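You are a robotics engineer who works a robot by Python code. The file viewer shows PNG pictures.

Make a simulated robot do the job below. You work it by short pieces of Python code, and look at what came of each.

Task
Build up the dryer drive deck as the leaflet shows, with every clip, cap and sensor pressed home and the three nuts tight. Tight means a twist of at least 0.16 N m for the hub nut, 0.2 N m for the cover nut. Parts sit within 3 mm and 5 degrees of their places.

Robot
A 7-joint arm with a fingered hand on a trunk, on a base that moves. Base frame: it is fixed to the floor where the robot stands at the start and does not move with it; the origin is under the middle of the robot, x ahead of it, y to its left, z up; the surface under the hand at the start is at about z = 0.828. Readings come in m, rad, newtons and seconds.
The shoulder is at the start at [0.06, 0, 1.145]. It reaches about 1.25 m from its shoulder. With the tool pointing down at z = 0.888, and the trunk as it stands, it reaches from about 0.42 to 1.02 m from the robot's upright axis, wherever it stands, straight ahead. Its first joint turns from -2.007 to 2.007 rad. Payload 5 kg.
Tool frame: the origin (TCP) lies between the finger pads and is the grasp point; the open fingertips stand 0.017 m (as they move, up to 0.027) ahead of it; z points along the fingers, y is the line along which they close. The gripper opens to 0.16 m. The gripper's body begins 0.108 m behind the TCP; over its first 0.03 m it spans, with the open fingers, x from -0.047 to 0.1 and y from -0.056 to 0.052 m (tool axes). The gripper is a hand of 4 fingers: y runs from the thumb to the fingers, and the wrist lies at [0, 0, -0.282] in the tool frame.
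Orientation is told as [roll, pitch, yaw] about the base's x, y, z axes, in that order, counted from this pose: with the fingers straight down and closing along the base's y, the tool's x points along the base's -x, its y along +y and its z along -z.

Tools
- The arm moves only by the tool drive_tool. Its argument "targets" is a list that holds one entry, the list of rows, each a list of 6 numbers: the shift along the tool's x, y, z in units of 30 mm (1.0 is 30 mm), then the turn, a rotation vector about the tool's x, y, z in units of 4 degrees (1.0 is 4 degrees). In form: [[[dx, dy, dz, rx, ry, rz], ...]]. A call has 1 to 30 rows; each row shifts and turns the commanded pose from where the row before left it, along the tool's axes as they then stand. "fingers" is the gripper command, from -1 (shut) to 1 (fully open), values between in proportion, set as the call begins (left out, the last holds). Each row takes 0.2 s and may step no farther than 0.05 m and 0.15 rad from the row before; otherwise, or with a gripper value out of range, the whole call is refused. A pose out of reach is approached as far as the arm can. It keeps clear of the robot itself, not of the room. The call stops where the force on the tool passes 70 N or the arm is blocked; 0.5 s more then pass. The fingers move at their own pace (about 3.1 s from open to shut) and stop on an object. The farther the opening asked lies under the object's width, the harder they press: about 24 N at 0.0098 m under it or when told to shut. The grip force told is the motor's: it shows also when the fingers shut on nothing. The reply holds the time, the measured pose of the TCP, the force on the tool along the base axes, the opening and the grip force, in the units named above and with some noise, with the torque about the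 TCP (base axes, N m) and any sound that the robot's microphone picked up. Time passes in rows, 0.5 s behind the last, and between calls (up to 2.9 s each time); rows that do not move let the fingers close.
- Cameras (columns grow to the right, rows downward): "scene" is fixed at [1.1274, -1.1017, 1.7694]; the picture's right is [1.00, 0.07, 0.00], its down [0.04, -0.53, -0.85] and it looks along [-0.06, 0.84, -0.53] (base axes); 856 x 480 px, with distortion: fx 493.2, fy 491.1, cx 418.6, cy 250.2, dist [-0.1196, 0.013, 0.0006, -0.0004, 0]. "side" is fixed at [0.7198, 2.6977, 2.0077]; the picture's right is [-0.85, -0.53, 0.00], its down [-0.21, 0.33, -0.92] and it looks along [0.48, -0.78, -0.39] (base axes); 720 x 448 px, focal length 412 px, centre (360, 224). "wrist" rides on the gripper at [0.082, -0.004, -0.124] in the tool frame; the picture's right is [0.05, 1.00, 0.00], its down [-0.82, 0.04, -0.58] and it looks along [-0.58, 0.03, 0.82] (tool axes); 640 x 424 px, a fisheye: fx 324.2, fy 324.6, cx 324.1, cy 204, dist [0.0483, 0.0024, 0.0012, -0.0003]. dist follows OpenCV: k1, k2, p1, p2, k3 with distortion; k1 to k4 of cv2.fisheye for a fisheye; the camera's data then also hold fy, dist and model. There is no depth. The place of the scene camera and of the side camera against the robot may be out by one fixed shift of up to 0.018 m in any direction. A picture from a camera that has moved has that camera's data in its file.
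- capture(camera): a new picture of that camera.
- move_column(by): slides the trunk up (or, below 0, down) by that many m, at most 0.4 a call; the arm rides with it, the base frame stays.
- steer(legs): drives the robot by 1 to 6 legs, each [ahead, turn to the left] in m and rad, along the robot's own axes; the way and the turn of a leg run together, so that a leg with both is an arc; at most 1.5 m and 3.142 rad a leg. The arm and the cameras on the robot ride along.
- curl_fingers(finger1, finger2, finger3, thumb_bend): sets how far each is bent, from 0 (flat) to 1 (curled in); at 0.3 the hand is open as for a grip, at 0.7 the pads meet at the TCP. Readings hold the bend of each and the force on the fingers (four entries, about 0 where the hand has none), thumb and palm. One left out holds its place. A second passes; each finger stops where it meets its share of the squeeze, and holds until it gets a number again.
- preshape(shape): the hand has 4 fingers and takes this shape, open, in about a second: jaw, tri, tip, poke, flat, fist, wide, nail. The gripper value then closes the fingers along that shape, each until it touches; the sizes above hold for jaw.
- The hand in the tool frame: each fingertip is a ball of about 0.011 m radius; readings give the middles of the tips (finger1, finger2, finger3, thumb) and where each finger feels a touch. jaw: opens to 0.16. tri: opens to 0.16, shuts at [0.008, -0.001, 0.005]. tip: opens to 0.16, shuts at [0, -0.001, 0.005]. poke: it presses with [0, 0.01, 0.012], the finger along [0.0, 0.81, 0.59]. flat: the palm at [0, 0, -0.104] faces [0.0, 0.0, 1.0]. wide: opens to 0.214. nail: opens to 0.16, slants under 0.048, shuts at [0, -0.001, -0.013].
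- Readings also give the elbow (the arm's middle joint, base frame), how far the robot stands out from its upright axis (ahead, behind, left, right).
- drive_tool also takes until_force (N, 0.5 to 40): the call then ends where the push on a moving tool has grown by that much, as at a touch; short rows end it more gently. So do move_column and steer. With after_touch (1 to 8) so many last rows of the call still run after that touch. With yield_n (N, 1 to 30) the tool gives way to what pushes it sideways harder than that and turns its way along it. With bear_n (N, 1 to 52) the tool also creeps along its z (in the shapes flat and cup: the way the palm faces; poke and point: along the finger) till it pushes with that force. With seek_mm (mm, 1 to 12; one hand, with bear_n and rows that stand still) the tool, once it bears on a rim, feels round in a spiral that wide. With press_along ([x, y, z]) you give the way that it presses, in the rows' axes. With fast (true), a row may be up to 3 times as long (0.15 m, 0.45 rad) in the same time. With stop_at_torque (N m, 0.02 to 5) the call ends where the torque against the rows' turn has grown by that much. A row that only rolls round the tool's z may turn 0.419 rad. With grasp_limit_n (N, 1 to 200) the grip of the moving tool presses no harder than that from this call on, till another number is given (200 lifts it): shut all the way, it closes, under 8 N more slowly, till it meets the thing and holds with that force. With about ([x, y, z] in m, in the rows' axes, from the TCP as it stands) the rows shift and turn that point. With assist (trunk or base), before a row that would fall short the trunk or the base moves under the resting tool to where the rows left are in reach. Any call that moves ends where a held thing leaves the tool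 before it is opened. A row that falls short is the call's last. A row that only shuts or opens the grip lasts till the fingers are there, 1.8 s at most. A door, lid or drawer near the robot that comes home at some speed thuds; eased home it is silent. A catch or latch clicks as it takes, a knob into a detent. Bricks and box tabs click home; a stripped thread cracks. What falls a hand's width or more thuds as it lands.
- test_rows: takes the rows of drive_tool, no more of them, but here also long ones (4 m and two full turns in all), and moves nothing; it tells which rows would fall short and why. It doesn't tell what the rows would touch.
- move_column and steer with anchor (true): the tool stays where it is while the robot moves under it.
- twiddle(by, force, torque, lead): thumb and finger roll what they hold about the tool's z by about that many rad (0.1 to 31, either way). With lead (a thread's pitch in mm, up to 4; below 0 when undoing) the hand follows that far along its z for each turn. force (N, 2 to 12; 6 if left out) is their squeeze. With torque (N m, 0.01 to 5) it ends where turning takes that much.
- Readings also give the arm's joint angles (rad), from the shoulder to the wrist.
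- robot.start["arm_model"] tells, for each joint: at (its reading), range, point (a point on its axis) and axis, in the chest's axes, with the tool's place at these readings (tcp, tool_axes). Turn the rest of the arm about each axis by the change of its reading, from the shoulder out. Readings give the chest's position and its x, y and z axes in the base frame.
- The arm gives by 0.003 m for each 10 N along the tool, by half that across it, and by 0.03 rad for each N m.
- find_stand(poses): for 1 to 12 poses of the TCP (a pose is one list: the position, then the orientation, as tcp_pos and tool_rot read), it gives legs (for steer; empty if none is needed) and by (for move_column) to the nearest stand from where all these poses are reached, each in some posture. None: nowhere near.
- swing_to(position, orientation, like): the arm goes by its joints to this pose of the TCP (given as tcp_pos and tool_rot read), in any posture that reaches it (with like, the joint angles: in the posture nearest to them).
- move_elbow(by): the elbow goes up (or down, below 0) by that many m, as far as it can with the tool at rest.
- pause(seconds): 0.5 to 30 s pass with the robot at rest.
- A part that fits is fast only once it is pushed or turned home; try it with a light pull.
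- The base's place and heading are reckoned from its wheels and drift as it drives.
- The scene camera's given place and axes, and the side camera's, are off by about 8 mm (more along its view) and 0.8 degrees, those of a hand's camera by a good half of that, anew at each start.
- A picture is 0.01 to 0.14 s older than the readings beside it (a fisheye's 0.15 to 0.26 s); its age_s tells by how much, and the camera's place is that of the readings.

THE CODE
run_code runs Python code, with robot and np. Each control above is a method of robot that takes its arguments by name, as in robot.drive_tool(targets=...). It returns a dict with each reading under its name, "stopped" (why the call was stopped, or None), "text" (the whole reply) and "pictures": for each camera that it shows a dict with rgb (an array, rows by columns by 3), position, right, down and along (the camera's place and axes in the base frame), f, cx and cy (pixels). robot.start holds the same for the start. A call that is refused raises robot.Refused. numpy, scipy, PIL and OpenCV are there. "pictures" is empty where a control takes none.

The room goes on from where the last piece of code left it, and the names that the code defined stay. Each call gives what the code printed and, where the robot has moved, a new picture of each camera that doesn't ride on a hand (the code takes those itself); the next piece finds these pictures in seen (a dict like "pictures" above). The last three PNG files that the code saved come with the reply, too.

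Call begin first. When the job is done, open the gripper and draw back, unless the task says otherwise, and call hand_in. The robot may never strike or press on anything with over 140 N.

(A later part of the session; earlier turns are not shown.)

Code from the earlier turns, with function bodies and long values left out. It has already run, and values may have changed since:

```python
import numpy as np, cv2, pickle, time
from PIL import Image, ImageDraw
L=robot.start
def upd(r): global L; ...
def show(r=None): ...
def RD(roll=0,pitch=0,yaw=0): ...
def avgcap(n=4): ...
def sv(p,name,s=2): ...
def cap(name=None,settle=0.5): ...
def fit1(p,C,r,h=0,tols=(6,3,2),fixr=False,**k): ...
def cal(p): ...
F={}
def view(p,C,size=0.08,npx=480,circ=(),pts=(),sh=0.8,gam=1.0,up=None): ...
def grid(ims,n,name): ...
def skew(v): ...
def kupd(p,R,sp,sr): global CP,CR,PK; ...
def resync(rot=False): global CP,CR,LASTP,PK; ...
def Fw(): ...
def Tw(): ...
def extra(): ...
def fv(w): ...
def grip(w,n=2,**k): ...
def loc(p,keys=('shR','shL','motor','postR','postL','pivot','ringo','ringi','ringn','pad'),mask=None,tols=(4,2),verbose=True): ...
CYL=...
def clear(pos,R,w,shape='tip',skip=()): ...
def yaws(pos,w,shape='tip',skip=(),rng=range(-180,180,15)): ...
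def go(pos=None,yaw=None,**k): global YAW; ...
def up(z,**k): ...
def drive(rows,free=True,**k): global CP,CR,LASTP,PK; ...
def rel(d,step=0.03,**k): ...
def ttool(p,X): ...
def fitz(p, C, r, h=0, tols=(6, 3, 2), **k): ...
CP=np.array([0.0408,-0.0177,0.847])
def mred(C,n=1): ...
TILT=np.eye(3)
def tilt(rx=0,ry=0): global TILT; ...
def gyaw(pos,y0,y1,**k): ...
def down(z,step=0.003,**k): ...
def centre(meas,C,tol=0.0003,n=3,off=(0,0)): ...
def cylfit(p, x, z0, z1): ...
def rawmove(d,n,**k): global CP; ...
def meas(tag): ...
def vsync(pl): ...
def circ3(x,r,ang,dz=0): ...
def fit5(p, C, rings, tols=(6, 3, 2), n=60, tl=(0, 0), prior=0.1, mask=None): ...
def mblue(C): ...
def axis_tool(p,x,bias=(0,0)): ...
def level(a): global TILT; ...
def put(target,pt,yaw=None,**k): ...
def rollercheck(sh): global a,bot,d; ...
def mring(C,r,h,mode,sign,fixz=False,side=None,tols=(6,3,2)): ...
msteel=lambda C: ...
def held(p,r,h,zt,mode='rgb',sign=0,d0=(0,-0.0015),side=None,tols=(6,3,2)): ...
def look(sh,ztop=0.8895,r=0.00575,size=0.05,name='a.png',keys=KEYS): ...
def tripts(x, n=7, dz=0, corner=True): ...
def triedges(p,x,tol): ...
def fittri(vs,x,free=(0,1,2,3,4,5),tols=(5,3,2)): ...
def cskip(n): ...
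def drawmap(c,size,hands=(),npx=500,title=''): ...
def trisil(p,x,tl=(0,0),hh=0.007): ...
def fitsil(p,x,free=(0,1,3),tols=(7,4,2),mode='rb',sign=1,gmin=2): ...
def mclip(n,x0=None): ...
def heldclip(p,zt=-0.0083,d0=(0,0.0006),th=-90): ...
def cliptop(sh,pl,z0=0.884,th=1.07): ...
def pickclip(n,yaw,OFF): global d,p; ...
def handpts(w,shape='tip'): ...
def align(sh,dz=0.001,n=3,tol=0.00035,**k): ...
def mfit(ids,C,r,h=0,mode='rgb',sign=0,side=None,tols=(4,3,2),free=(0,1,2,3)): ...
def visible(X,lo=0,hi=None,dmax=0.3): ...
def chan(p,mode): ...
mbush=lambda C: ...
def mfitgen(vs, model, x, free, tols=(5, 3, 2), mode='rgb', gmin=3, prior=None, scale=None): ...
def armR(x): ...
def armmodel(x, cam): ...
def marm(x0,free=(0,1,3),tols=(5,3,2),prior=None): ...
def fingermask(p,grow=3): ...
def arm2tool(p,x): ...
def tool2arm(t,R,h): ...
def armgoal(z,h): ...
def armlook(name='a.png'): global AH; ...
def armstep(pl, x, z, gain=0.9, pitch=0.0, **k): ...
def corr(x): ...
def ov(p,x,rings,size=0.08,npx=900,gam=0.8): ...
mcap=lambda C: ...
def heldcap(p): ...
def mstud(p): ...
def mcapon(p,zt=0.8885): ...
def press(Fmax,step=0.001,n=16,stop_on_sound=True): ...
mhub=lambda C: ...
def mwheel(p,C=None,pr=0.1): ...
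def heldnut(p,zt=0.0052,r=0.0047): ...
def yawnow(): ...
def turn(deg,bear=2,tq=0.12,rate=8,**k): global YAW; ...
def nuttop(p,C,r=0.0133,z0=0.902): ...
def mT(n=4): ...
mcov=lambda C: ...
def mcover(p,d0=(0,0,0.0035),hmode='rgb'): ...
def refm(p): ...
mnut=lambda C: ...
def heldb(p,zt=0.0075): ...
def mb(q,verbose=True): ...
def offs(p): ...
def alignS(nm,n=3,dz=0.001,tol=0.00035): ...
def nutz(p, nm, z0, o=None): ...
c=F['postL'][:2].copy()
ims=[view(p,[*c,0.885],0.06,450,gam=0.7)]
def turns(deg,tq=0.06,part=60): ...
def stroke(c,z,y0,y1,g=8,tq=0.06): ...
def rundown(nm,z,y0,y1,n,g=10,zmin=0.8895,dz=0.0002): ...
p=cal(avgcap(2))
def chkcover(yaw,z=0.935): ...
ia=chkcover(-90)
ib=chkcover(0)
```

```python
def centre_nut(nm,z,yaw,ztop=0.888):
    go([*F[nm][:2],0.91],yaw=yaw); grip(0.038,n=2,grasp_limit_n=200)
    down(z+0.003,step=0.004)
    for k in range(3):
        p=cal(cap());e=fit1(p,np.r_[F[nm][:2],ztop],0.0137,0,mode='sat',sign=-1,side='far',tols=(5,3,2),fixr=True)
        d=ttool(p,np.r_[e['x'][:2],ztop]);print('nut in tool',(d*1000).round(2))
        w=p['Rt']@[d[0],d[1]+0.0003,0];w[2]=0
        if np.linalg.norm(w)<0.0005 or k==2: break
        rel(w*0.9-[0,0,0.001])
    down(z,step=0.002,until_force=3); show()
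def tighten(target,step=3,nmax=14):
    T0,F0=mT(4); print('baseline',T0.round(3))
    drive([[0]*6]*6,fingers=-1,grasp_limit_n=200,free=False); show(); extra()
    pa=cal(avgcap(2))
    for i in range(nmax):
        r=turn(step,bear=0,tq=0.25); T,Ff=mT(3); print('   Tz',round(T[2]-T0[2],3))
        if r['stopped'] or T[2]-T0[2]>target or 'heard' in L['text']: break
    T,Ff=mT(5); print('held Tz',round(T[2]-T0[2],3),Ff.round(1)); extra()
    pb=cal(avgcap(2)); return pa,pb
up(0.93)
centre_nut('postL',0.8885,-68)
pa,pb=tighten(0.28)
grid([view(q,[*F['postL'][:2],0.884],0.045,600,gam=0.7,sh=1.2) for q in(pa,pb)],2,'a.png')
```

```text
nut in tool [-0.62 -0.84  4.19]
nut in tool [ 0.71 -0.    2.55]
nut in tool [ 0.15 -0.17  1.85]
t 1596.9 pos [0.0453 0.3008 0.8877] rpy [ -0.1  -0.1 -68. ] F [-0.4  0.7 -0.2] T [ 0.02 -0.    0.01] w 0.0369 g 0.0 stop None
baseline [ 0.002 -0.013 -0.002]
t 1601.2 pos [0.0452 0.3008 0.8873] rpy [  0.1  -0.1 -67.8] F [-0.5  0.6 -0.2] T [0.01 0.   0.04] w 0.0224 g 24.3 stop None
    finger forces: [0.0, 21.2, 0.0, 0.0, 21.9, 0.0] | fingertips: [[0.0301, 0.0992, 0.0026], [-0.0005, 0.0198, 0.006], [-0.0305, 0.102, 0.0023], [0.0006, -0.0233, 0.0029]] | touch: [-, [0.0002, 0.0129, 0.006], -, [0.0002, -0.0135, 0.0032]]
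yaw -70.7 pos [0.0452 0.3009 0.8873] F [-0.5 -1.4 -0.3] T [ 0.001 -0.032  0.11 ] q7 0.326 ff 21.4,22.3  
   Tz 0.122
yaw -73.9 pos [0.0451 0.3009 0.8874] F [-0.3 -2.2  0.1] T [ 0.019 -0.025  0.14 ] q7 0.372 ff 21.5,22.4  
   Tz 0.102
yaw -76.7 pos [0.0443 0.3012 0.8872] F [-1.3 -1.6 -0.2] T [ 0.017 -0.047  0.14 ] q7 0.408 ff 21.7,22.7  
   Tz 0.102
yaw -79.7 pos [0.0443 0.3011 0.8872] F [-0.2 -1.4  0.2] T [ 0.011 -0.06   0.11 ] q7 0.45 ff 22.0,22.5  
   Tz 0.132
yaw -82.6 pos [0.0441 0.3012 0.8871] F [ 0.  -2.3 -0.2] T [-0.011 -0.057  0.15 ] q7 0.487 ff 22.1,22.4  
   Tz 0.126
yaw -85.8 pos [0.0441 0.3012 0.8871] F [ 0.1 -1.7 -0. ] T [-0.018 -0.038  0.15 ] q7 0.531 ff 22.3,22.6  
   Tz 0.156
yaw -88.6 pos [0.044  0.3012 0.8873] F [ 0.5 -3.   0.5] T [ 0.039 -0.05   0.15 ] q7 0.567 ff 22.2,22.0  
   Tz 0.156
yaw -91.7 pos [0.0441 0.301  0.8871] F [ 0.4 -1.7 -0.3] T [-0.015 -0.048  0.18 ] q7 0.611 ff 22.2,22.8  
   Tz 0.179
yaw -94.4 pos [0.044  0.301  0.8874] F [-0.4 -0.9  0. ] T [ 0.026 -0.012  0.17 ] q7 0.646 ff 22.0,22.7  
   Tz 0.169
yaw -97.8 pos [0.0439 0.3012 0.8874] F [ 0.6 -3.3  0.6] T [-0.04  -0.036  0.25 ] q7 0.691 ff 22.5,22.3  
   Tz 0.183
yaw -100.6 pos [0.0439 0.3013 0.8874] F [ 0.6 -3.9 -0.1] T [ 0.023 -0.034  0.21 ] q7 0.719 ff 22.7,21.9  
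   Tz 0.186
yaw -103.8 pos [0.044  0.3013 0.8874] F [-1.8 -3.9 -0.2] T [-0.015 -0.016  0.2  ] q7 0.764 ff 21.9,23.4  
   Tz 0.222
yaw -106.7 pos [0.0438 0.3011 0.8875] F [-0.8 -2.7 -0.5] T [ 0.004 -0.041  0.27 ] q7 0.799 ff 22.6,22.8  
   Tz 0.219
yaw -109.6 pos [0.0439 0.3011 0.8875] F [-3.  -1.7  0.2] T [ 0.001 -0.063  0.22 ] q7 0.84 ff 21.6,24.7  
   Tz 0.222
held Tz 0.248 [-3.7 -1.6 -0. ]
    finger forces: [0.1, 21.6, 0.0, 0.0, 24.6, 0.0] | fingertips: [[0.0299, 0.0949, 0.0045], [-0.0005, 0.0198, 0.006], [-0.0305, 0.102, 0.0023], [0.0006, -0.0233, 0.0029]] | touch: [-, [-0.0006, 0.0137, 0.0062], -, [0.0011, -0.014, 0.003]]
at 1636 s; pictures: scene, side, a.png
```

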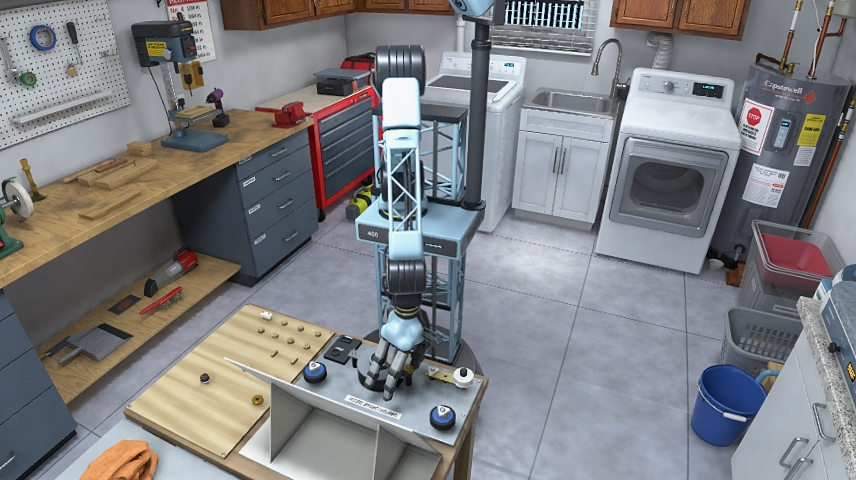

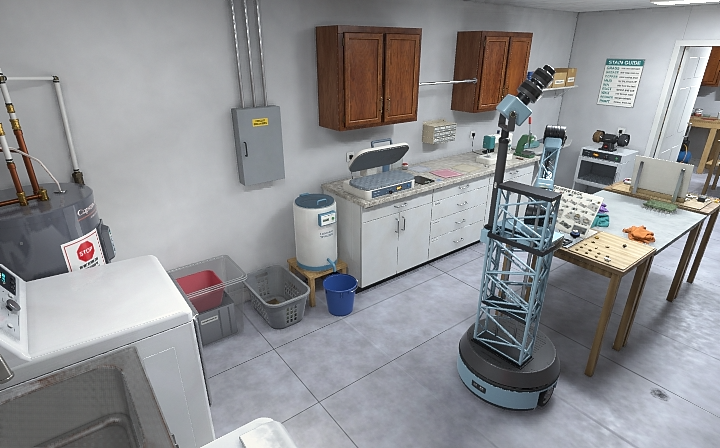

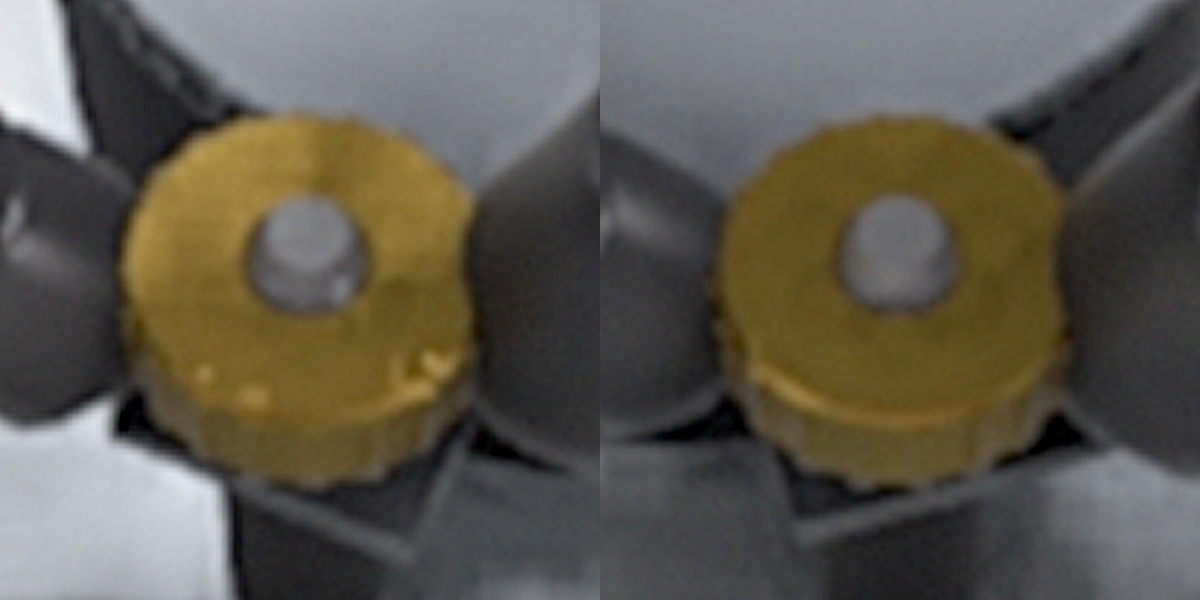

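```python
for i in range(3):
    r=turn(3.4,bear=0,tq=0.25); T,Ff=mT(4); print('   Tz',round(T[2],3),Ff.round(1))
    if T[2]>0.29: break
T,Ff=mT(6); print('held',T.round(3)); extra()
grip(0.038,n=4,free=False); resync(rot=True); YAW=yawnow(); print(YAW)
up(0.94)
go([0.05,0.1,0.945],yaw=-30)
go([0.12,-0.05,0.945],yaw=80)
for ty in (0,-6,-10):
    tilt(0,ty)
    print(ty,[(y,round(c_[0]*1000),c_[1]) for y in(60,75,90,105,120) for c_ in[clear(np.array([0.2604,-0.0079,0.846]),RD(0,0,y)@TILT,0.042,'tip',skip=('nutA',))]])
tilt()
```

```text
yaw -112.8 pos [0.0439 0.3012 0.8874] F [-3.3 -2.6 -0.1] T [-0.006 -0.013  0.26 ] q7 0.883 ff 22.0,24.3  
   Tz 0.22 [-3.3 -2.3  0. ]
yaw -116.4 pos [0.0439 0.3011 0.8875] F [-3.3 -2.1 -0.2] T [ 0.013 -0.038  0.25 ] q7 0.932 ff 22.2,24.9  
   Tz 0.275 [-3.5 -1.6 -0. ]
yaw -119.5 pos [0.0436 0.3017 0.8873] F [-3.  -2.1  0.2] T [-0.025 -0.019  0.27 ] q7 0.972 ff 22.5,24.8  
   Tz 0.275 [-3.2 -2.1  0. ]
held [-0.008 -0.038  0.288]
    finger forces: [0.0, 22.5, 0.1, 0.0, 24.8, 0.0] | fingertips: [[0.0299, 0.0949, 0.0045], [-0.0005, 0.0198, 0.006], [-0.0305, 0.102, 0.0023], [0.0006, -0.0233, 0.0029]] | touch: [-, [-0.001, 0.0132, 0.0059], -, [0.0004, -0.0138, 0.0027]]
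-120.05210160773774
0 [(60, -10, 'rolR'), (75, -11, 'rolR'), (90, -4, 'peg7'), (105, -7, 'leaflet'), (120, -14, 'leaflet')]
-6 [(60, -11, 'rolR'), (75, -10, 'rolR'), (90, -5, 'peg7'), (105, 6, 'leaflet'), (120, -5, 'peg7')]
-10 [(60, -11, 'rolR'), (75, -9, 'rolR'), (90, -5, 'peg7'), (105, 8, 'peg7'), (120, -4, 'peg7')]
at 1656 s; pictures: scene, side
```

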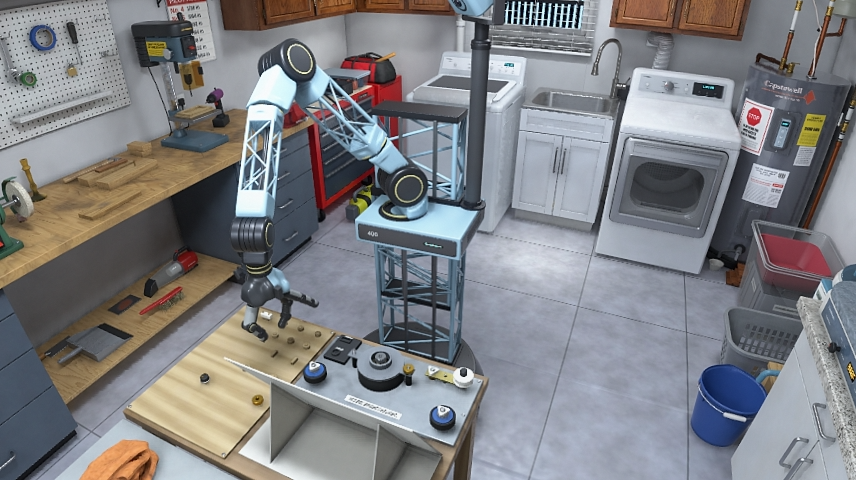

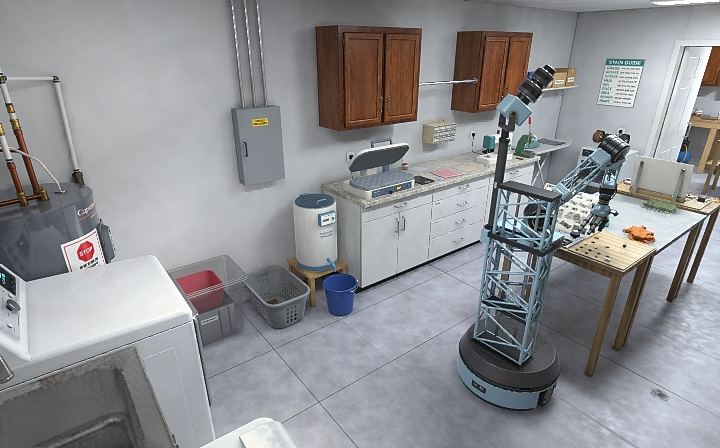

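```python
for ty in (-8,-11,-14):
    tilt(0,ty)
    print(ty,[(y,round(c_[0]*1000),c_[1]) for y in(96,100,104,108,112) for c_ in[clear(np.array([0.2604,-0.0079,0.846]),RD(0,0,y)@TILT,0.042,'tip',skip=('nutA',))]])
    print('   leaflet only',[(y,round(c_[0]*1000),c_[1]) for y in(96,100,104,108,112) for c_ in[clear(np.array([0.2604,-0.0079,0.846]),RD(0,0,y)@TILT,0.042,'tip',skip=tuple(CYL)+('rail1','rail2'))]])
tilt(0,-11)
R_=RD(0,0,103)@TILT; print(R_.round(3))
P_=np.array([0.2604,-0.0079,0.846])
for s in (0,0.02,0.05,0.08): print(s,clear(P_-R_[:,2]*s,R_,0.042,'tip',skip=('nutA',)))
```

```text
-8 [(96, 1, 'peg7'), (100, 6, 'peg7'), (104, 9, 'peg7'), (108, 4, 'peg7'), (112, 0, 'peg7')]
   leaflet only [(96, 16, 'leaflet'), (100, 14, 'leaflet'), (104, 11, 'leaflet'), (108, 9, 'leaflet'), (112, 6, 'leaflet')]
-11 [(96, 1, 'peg7'), (100, 6, 'peg7'), (104, 9, 'peg7'), (108, 4, 'peg7'), (112, 0, 'peg7')]
   leaflet only [(96, 23, 'leaflet'), (100, 20, 'leaflet'), (104, 18, 'leaflet'), (108, 15, 'leaflet'), (112, 12, 'leaflet')]
-14 [(96, 0, 'peg7'), (100, 5, 'peg7'), (104, 10, 'peg7'), (108, 5, 'peg7'), (112, 1, 'peg7')]
   leaflet only [(96, 30, 'leaflet'), (100, 27, 'leaflet'), (104, 24, 'leaflet'), (108, 21, 'leaflet'), (112, 19, 'leaflet')]
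[[ 0.221 -0.974 -0.043]
 [-0.956 -0.225  0.186]
 [-0.191  0.    -0.982]]
0 (np.float64(0.010016260039024293), 'peg7')
0.02 (np.float64(0.017893885637759552), 'peg7')
0.05 (np.float64(0.027859275401204576), 'leaflet')
0.08 (np.float64(0.036398236691502536), 'leaflet')
at 1656 s; pictures: none, as the robot has not moved
```

```python
tilt(0,-8); R_=RD(0,0,102)@TILT
print([round(clear(P_+[0,0,s],R_,0.042,'tip',skip=('nutA',))[0]*1000) for s in(0,0.01,0.02,0.04,0.06,0.08)])
grip(0.041,n=2)
go([0.20,-0.09,0.92],yaw=102)
go([0.2604,-0.06,0.885]); go([0.2604,-0.0095,0.875],step=0.01,until_force=3); show()
NN='nutA';F[NN]=np.array([0.2604,-0.0079,0.839]);OFF=(-0.0006,-0.0010)
p,d=centre(mnut,None,tol=0.0005,off=OFF,n=2)
r=down(0.853,0.003,until_force=2.5); show()
p,d=centre(mnut,None,tol=0.0004,off=OFF,n=3)
down(0.840,0.001,until_force=3);show();extra()
p,d=mnut(None);extra();sv(p,'a.png')
```

```text
[9, 10, 12, 12, 15, 20]
t 1661.6 pos [ 0.2585 -0.0093  0.8747] rpy [  0.   -8.  101.9] F [ 1.1  0.6 -0.5] T [-0.01 -0.03 -0.02] w 0.0415 g 0.1 stop None
r 4.77 in tool [ 1.87 -0.9  35.68] world [ 0.2595 -0.0062  0.839 ] 0.11 48
r 4.75 in tool [ 4.27 -0.33 35.88] world [ 0.2594 -0.0064  0.839 ] 0.06 48
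t 1665.4 pos [ 0.2587 -0.0064  0.8528] rpy [  0.   -8.  101.9] F [-0.3  0.1  0.1] T [ 0.01 -0.02 -0.01] w 0.0415 g 0.2 stop None
r 4.81 in tool [ 1.31 -1.11 13.83] world [ 0.2594 -0.0061  0.839 ] 0.08 48
STOP stopped in row 9: the force on the tool changed by as much as was asked; the commanded pose now lies on the row's line, as far along as the tool got
t 1668.3 pos [ 0.2589 -0.0074  0.8471] rpy [ -0.1  -8.  101.9] F [ 0.3 -0.3  2.1] T [ 0.02 -0.03 -0.02] w 0.0393 g 0.0 stop stopped in row 9: the force on the tool changed by as much as was asked; the commanded pose now lies on the row's line, as far along as the tool got
    finger forces: [0.0, 1.2, 0.1, 0.0, 1.2, 0.0] | fingertips: [[0.0298, 0.1219, -0.012], [-0.0002, 0.0306, 0.0071], [-0.0297, 0.1253, -0.0155], [0.0001, -0.0331, 0.0046]] | touch: [-, [0.0056, 0.0298, 0.0188], -, [0.0078, -0.037, 0.0188]] | stopped in row 9: the force on the tool changed by as much as was asked; the commanded pose now lies on the row's line, as far along as the tool got
r 4.73 in tool [ 0.92 -0.82  7.94] world [ 0.2597 -0.0066  0.839 ] 0.04 48
    finger forces: [0.0, 0.0, 0.0, 0.0, 2.0, 0.0] | fingertips: [[0.0298, 0.1219, -0.012], [-0.0004, 0.0312, 0.0063], [-0.0297, 0.1253, -0.0155], [0.0001, -0.0331, 0.0046]] | touch: [-, -, -, [0.0078, -0.0371, 0.0191]]
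at 1669 s; pictures: scene, side, a.png
```

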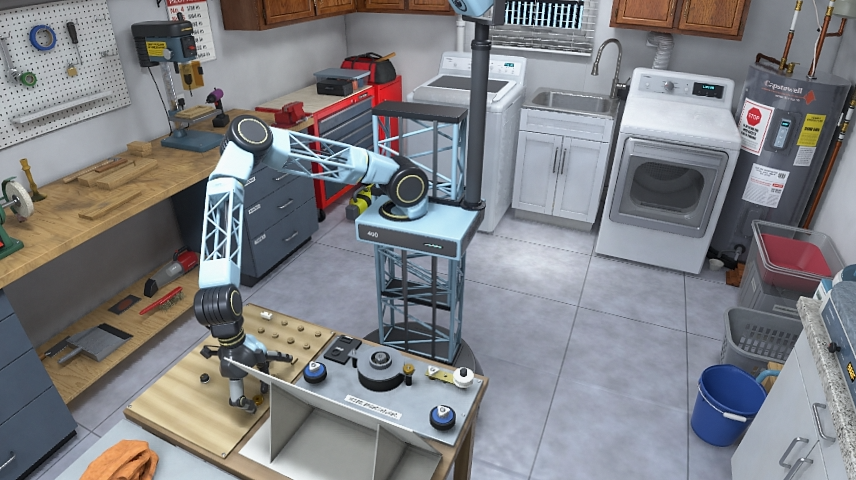

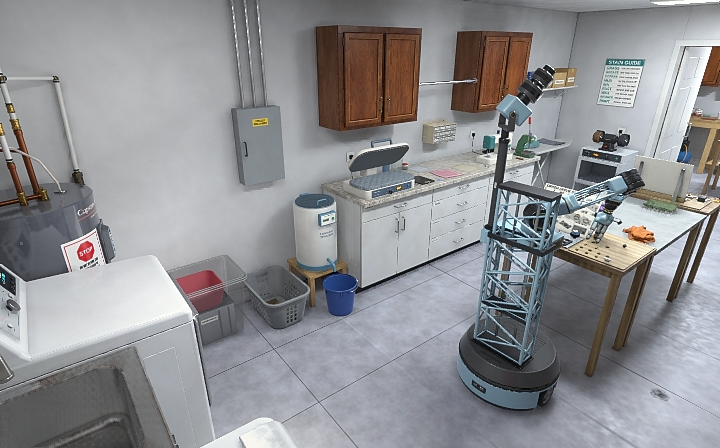

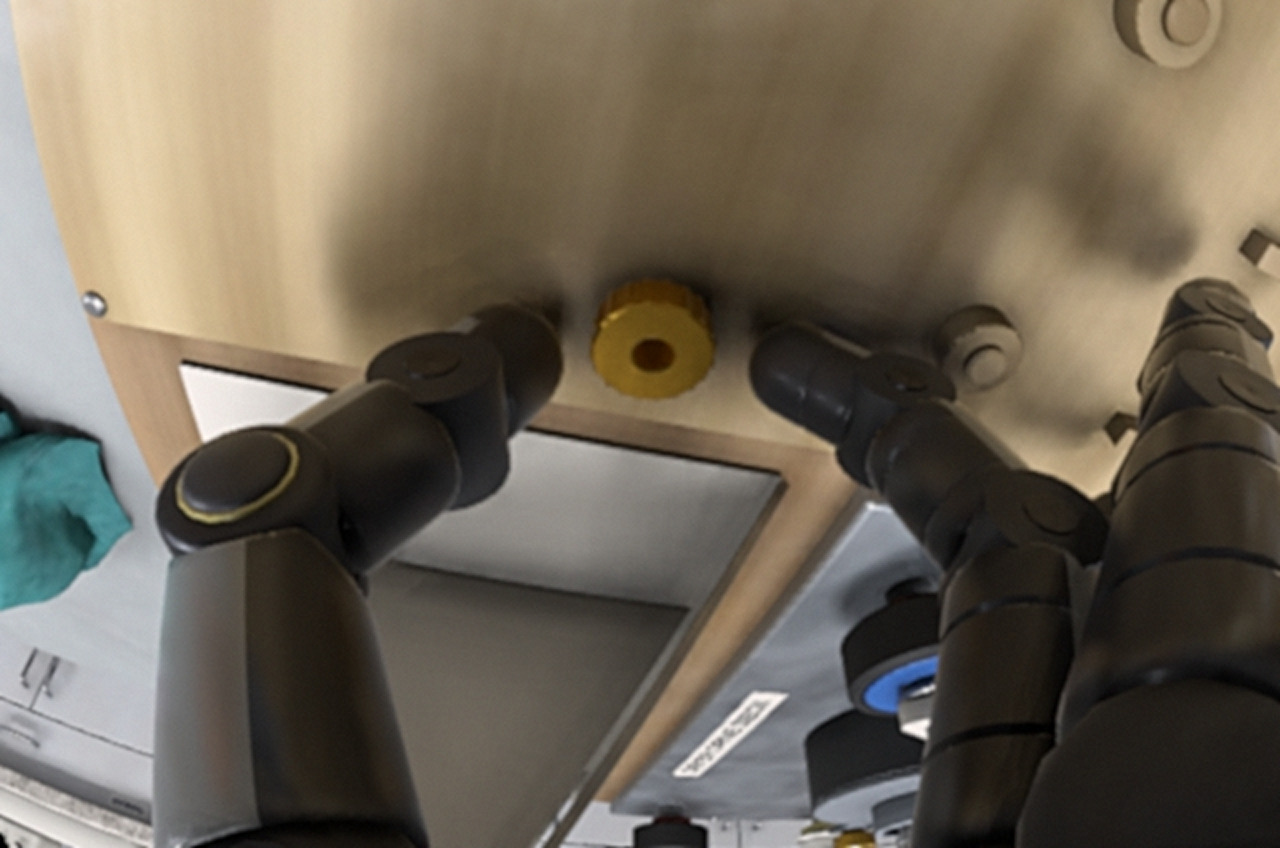

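```python
rel([0,0,-0.0016],free=False); show(); extra()
drive([[0]*6]*8,fingers=-1,grasp_limit_n=4.5,free=False); show(); extra()
p0=cal(cap(settle=0))
rel([0,0,0.006],step=0.002); upd(robot.pause(seconds=0.8)); show(); extra()
p=cal(avgcap(2))
grid([view(q,q['t']+q['Rt']@[0,0,0.008],0.06,600,gam=0.8) for q in(p0,p)],2,'a.png')
```

```text
t 1669.2 pos [ 0.2588 -0.0074  0.8469] rpy [ -0.1  -8.  101.9] F [0.1 1.1 6.1] T [-0.03 -0.01 -0.03] w 0.0402 g 0.1 stop None
    finger forces: [0.1, 3.2, 0.0, 0.0, 2.7, 0.0] | fingertips: [[0.0298, 0.1219, -0.012], [-0.0004, 0.0312, 0.0063], [-0.0297, 0.1253, -0.0155], [0.0001, -0.0331, 0.0046]] | touch: [-, [0.0059, 0.0305, 0.0196], -, [0.0081, -0.0371, 0.0188]]
t 1671.3 pos [ 0.2594 -0.0075  0.8468] rpy [ -0.3  -8.  102.1] F [1.3 0.2 4.9] T [ 0.02 -0.18  0.02] w 0.0225 g 4.8 stop None
    finger forces: [0.0, 3.6, 0.1, 0.0, 8.5, 0.0] | fingertips: [[0.0296, 0.1119, -0.0048], [-0.0002, 0.0206, 0.0067], [-0.0297, 0.1082, -0.0016], [-0.0001, -0.0258, 0.0027]] | touch: [-, [-0.0009, 0.0105, 0.0063], -, [0.0046, -0.0242, 0.0131]]
t 1673.6 pos [ 0.2586 -0.0074  0.8506] rpy [ -0.1  -8.  101.9] F [ 0.1 -0.3 -0.7] T [-0.02  0.02  0.  ] w 0.0222 g 2.9 stop None
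    finger forces: [0.0, 2.8, 0.0, 0.1, 2.8, 0.0] | fingertips: [[0.0298, 0.1098, -0.0041], [0.0004, 0.0201, 0.0063], [-0.0298, 0.1099, -0.0036], [-0.0001, -0.0258, 0.0027]] | touch: [-, [-0.0002, 0.0109, 0.0063], -, [0.001, -0.015, 0.005]]
at 1674 s; pictures: scene, side, a.png
```

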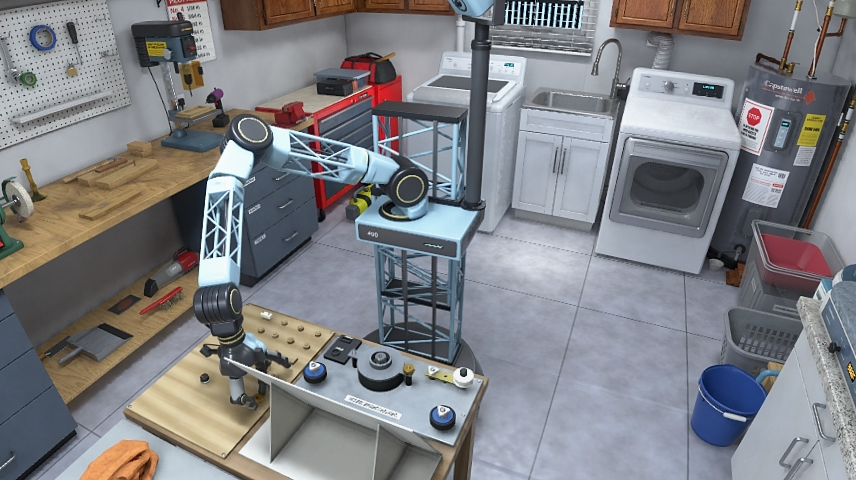

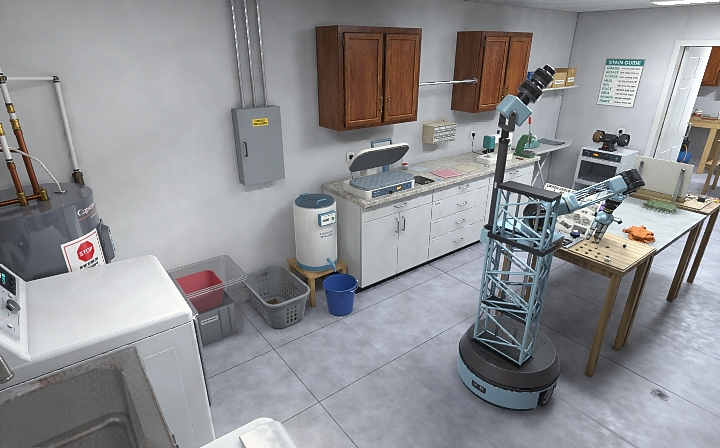

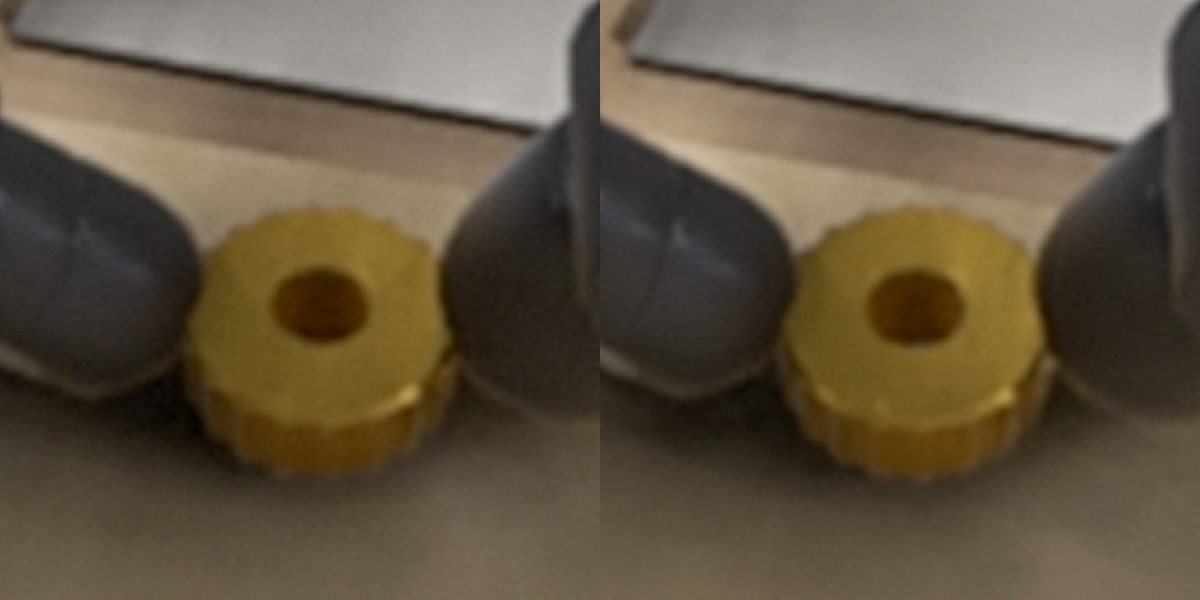

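```python
rel([0,0,0.008],step=0.002); 
rel([0.0,-0.07,0],step=0.005); show(); extra()
r=down(0.843,0.001,until_force=2); show(); extra()
grip(0.041,n=4,grasp_limit_n=200,free=False)
rel([0,0,0.028],step=0.005); tilt(); go(None,yaw=95); show()
p=cal(avgcap(2)); sv(p,'w.png')
F[NN]=np.r_[CP[:2]+[0.001,0.001],0.839]
p,d=mring(F[NN],0.0046,0,'gray',1,fixz=True,tols=(8,4,2)); F[NN]=p['fit']
yaws([*F[NN][:2],0.8455],0.041,'tip',skip=('nutA',),rng=range(60,135,5))
```

```text
t 1678.8 pos [ 0.2573 -0.0772  0.8585] rpy [ -0.1  -8.  101.9] F [-0.1  0.3  0.1] T [ 0.    0.   -0.01] w 0.0222 g 3.0 stop None
    finger forces: [0.0, 2.9, 0.1, 0.0, 2.8, 0.0] | fingertips: [[0.0298, 0.1098, -0.0041], [0.0004, 0.0201, 0.0063], [-0.0298, 0.1099, -0.0036], [-0.0001, -0.0258, 0.0027]] | touch: [-, [-0.0007, 0.0102, 0.0063], -, [0.0013, -0.0148, 0.0044]]
STOP stopped in row 14: the force on the tool changed by as much as was asked; the commanded pose now lies on the row's line, as far along as the tool got
t 1682.0 pos [ 0.2581 -0.0774  0.8482] rpy [ -0.1  -8.  101.9] F [-0.7  0.5  1.1] T [ 0.   -0.01 -0.04] w 0.0224 g 2.5 stop stopped in row 14: the force on the tool changed by as much as was asked; the commanded pose now lies on the row's line, as far along as the tool got
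    finger forces: [0.0, 3.2, 0.1, 0.0, 3.9, 0.0] | fingertips: [[0.0298, 0.1098, -0.0041], [0.0004, 0.0201, 0.0063], [-0.0298, 0.1099, -0.0036], [-0.0002, -0.0246, 0.0041]] | touch: [-, [-0.0001, 0.0128, 0.0067], -, [0.002, -0.018, 0.0075]] | stopped in row 14: the force on the tool changed by as much as was asked; the commanded pose now lies on the row's line, as far along as the tool got
t 1687.6 pos [ 0.258  -0.0771  0.8751] rpy [ 0.1 -0.1 95.1] F [-0.4 -0.9  0.2] T [-0.01  0.01 -0.01] w 0.041 g 0.0 stop None
r 4.59 in tool [-0.48 -1.75 36.13] world [ 0.2597 -0.0767  0.839 ] 0.16 48
60:4(peg7) 65:-4(peg7) 70:-10(peg7) 75:-10(peg7) 80:-10(peg7) 85:-5(peg7) 90:-5(peg6) 95:-10(peg6) 100:-10(peg6) 105:-6(peg6) 110:1(peg6) 115:8 120:5(peg6) 125:-2(peg6) 130:-8(peg6)
at 1689 s; pictures: scene, side, w.png
```

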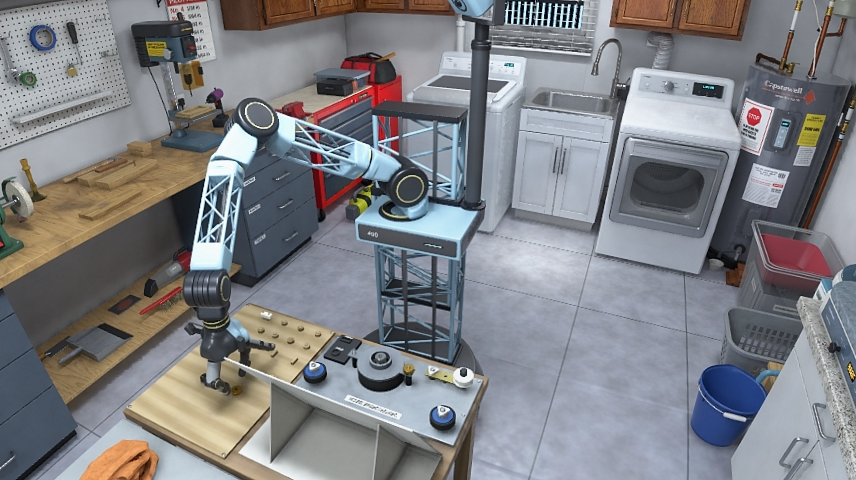

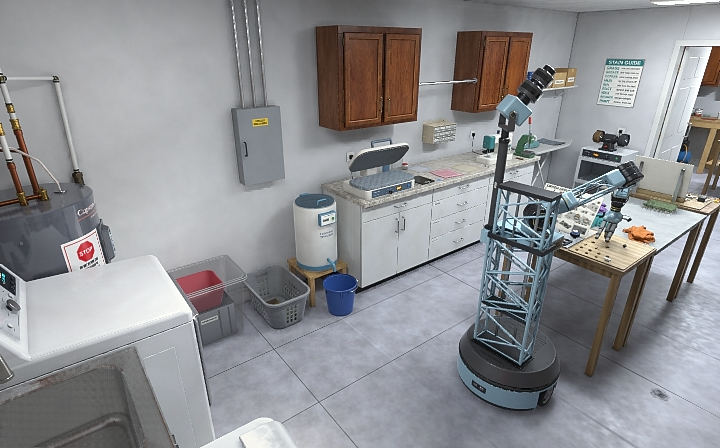

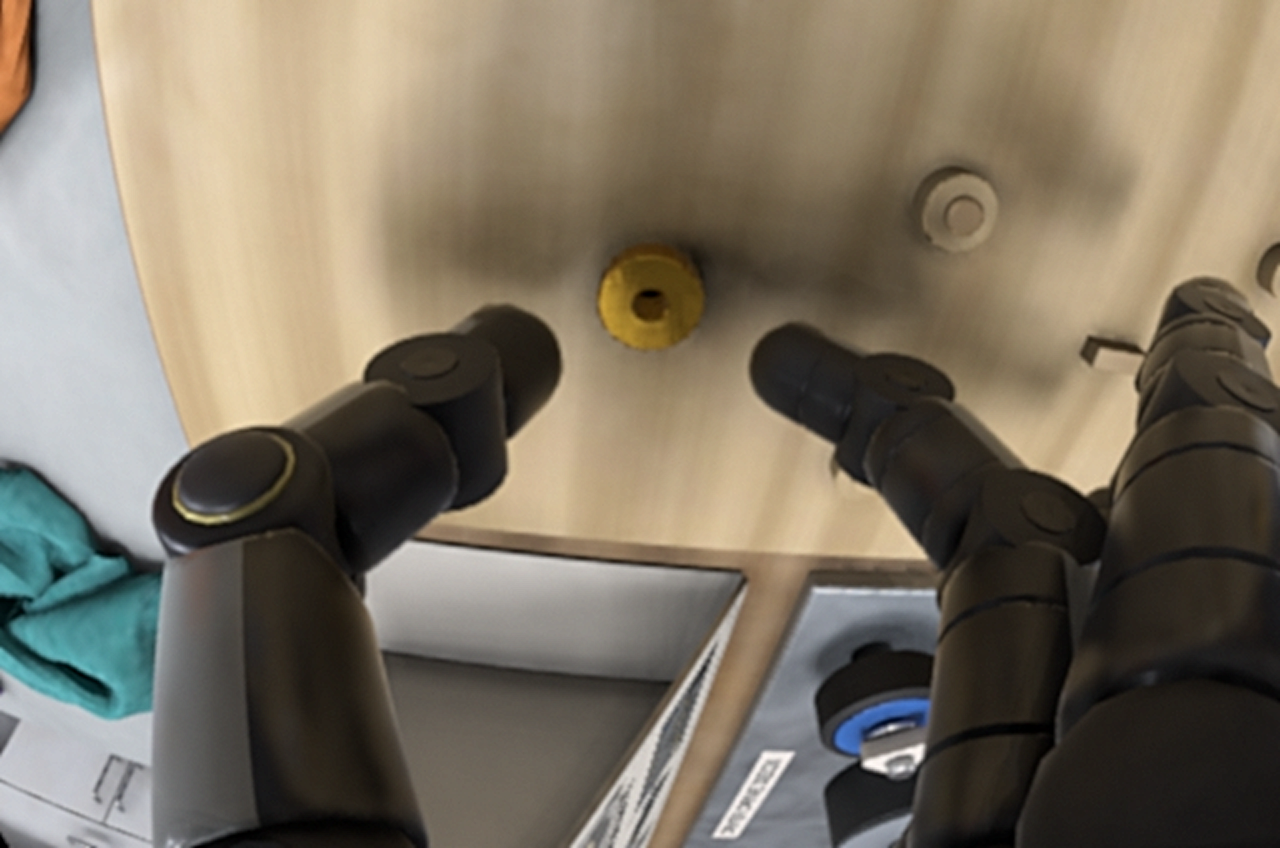

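```python
print(L['joint angles'])
r=go(None,yaw=116); show(); print(L['joint angles'])
OFF=(0.0001,-0.0010)
p,d=centre(mnut,None,tol=0.0005,off=OFF,n=2)
r=down(0.853,0.003,until_force=2.5); show()
p,d=centre(mnut,None,tol=0.0004,off=OFF,n=3)
down(0.840,0.001,until_force=3);show();extra()
p,d=mnut(None)
if abs(d[0])<0.0011 and abs(d[1]+0.001)<0.0015:
    rel([0,0,-0.0016],free=False); show(); extra()
    drive([[0]*6]*8,fingers=-1,grasp_limit_n=5,free=False); show(); extra()
    p0=cal(cap(settle=0))
    rel([0,0,0.008],step=0.002); upd(robot.pause(seconds=0.8)); show(); extra()
    p=cal(avgcap(2))
    grid([view(q,q['t']+q['Rt']@[0,0,0.008],0.06,600,gam=0.8) for q in(p0,p)],2,'a.png')
```

```text
[0.801, 0.995, 0.876, 1.625, -0.897, 0.972, -2.765]
t 1689.8 pos [ 0.2568 -0.0764  0.8744] rpy [  0.2  -0.1 116.2] F [0.4 0.1 0.6] T [-0.02 -0.05  0.02] w 0.0409 g 0.0 stop None
[0.915, 1.154, 1.122, 1.625, -1.133, 1.141, -3.011]
r 4.65 in tool [ 0.82 -1.56 36.21] world [ 0.2594 -0.077   0.839 ] 0.15 48
r 4.65 in tool [-0.19 -0.49 35.64] world [ 0.2589 -0.0776  0.839 ] 0.14 48
t 1694.0 pos [ 0.2583 -0.0781  0.8526] rpy [  0.2  -0.2 116. ] F [-1.1 -0.4  0. ] T [0. 0. 0.] w 0.0409 g 0.0 stop None
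r 4.46 in tool [-0.11 -2.18 13.99] world [ 0.2598 -0.0767  0.839 ] 0.48 39
r 4.51 in tool [ 0.93 -0.43 13.86] world [ 0.2595 -0.0771  0.839 ] 0.35 38
r 4.58 in tool [-0.32 -1.23 13.19] world [ 0.259  -0.0766  0.839 ] 0.25 39
STOP stopped in row 8: the force on the tool changed by as much as was asked; the commanded pose now lies on the row's line, as far along as the tool got
t 1699.2 pos [ 0.2591 -0.0773  0.8452] rpy [  0.2  -0.2 116. ] F [-0.4 -0.1  0.9] T [-0.04  0.03 -0.02] w 0.0413 g 0.0 stop stopped in row 8: the force on the tool changed by as much as was asked; the commanded pose now lies on the row's line, as far along as the tool got
    finger forces: [0.1, 0.8, 0.0, 0.0, 0.0, 0.0] | fingertips: [[0.03, 0.1222, -0.0118], [-0.0003, 0.0304, 0.0053], [-0.0297, 0.1221, -0.0146], [0.0002, -0.0336, 0.0044]] | touch: [-, [0.0024, 0.03, 0.0193], -, -] | stopped in row 8: the force on the tool changed by as much as was asked; the commanded pose now lies on the row's line, as far along as the tool got
r 4.48 in tool [ 0.88 -1.08  6.61] world [ 0.2601 -0.0773  0.839 ] 0.3 40
t 1700.2 pos [ 0.2592 -0.0772  0.845 ] rpy [  0.2  -0.2 116. ] F [-1.  -0.4  4.9] T [ 0.    0.02 -0.02] w 0.0414 g 0.2 stop None
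    finger forces: [0.0, 3.1, 0.0, 0.0, 2.5, 0.1] | fingertips: [[0.03, 0.1222, -0.0118], [-0.0003, 0.0304, 0.0053], [-0.0297, 0.1221, -0.0146], [0.0002, -0.0336, 0.0044]] | touch: [-, [0.0009, 0.0301, 0.0184], -, [0.0015, -0.0371, 0.0182]]
t 1702.3 pos [ 0.2594 -0.0773  0.845 ] rpy [ -0.2  -0.1 116. ] F [1.1 0.7 4.9] T [ 0.06 -0.16  0.03] w 0.0235 g 4.8 stop None
    finger forces: [0.1, 4.0, 0.1, 0.1, 8.3, 0.0] | fingertips: [[0.0304, 0.1098, -0.0021], [0.0, 0.0201, 0.0065], [-0.0298, 0.1115, -0.004], [0.0007, -0.0247, 0.0041]] | touch: [-, [0.0021, 0.011, 0.0056], -, [0.0007, -0.0221, 0.0113]]
t 1704.6 pos [ 0.2589 -0.0779  0.8535] rpy [  0.2  -0.1 116. ] F [-0.1 -0.5 -0.2] T [ 0.01 -0.01 -0.02] w 0.0226 g 2.9 stop None
    finger forces: [0.0, 2.8, 0.0, 0.0, 3.0, 0.1] | fingertips: [[0.0298, 0.1098, -0.0045], [-0.0001, 0.0217, 0.0057], [-0.0296, 0.1097, -0.0032], [0.0007, -0.0247, 0.0041]] | touch: [-, [0.0023, 0.0117, 0.0061], -, [0.0015, -0.0145, 0.0055]]
at 1705 s; pictures: scene, side, a.png
```

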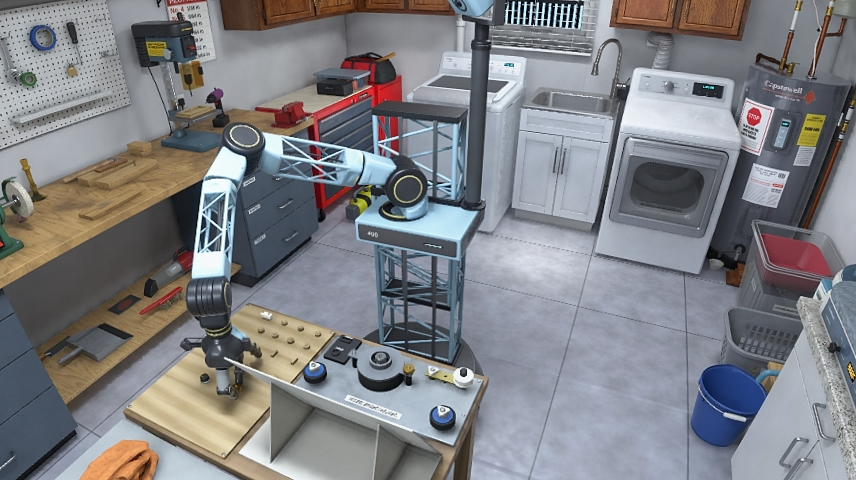

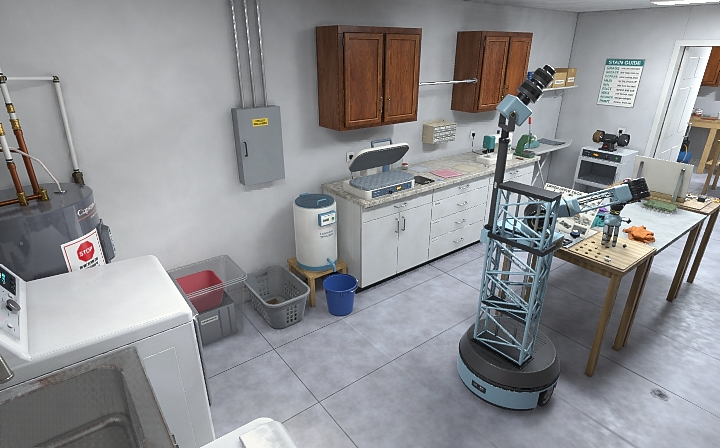

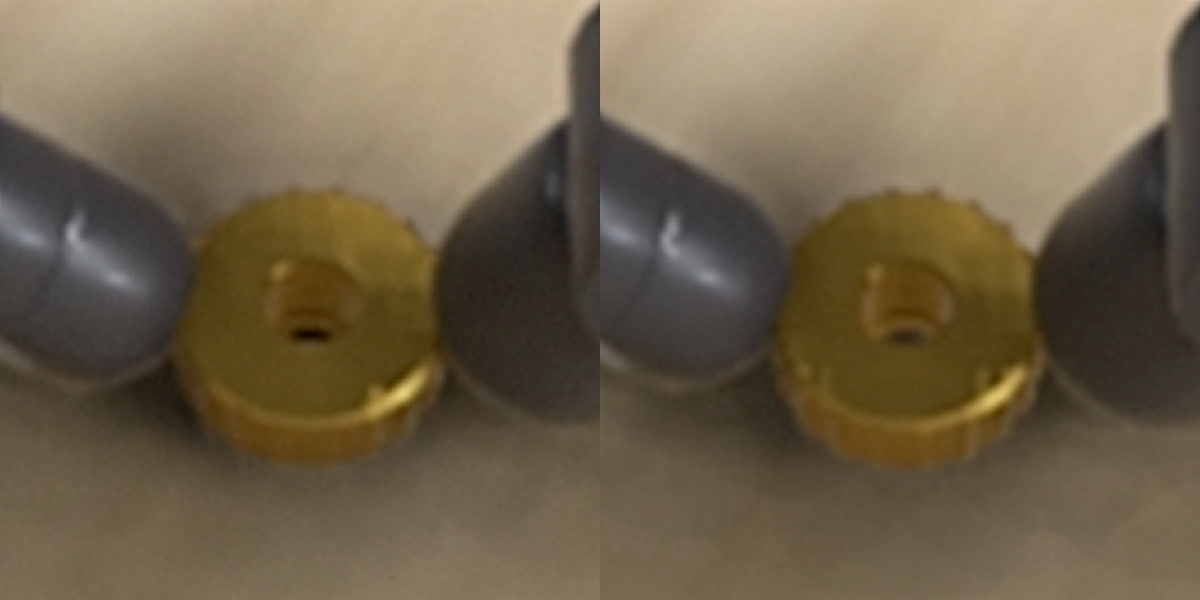

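```python
CYL.pop('nutA',None)
def heldb2(p,zt=0.0075):
    return held(p,0.0137,0.011,zt,mode='sat',sign=-1,d0=(0.0005,-0.0007),tols=(4,2))
d=heldb2(p)
go([0.23,-0.085,0.875],yaw=105,step=0.008); upd(robot.pause(seconds=1)); extra()
p=cal(cap()); d=heldb2(p)
go([0.14,-0.06,0.93],yaw=100,step=0.012)
HD=np.array([d[0],d[1],0.019])
put([*F['postR'][:2],0.926],HD,yaw=118,step=0.015); show(); extra(); print(L['joint angles'])
p=cal(avgcap(3)); sv(p,'w.png'); d=heldb2(p)
Image.fromarray(view(p,[*F['postR'][:2],0.892],0.05,700,gam=0.7,circ=[[*F['postR'][:2],0.891,0.004],[*F['postR'][:2],0.875,0.0048]])).save('a.png')
yaws([*F['postR'][:2],0.897],0.028,'tip',skip=('postR','ears','cover','ring'),rng=range(30,140,10))
```

```text
held r 13.01 [ 0.35 -0.99  7.5 ] 0.26 48
    finger forces: [0.0, 2.9, 0.1, 0.1, 2.8, 0.0] | fingertips: [[0.0298, 0.1098, -0.0045], [-0.0001, 0.0217, 0.0057], [-0.0296, 0.1097, -0.0032], [0.0007, -0.0247, 0.0041]] | touch: [-, [0.0015, 0.0122, 0.0061], -, [0.0011, -0.0145, 0.0054]]
held r 12.95 [ 0.37 -1.02  7.5 ] 0.39 48
t 1713.9 pos [0.0464 0.1461 0.9443] rpy [ -0.2   0.1 117.7] F [ 0.  -0.3 -1. ] T [-0.   -0.02 -0.01] w 0.0226 g 2.5 stop None
    finger forces: [0.1, 2.8, 0.1, 0.0, 2.8, 0.1] | fingertips: [[0.0298, 0.1098, -0.0045], [-0.0001, 0.0217, 0.0057], [-0.0296, 0.1097, -0.0032], [0.0007, -0.0247, 0.0041]] | touch: [-, [0.0022, 0.0123, 0.0063], -, [0.0013, -0.0133, 0.0047]]
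[0.845, 0.866, 1.286, 2.189, -1.07, 0.988, -2.468]
held r 12.89 [ 0.59 -0.9   7.5 ] 0.28 48
30:-9(collar) 40:-5(collar) 50:9 60:22 70:34 80:38 90:38 100:36 110:33 120:28 130:23
at 1714 s; pictures: scene, side, w.png, a.png
```

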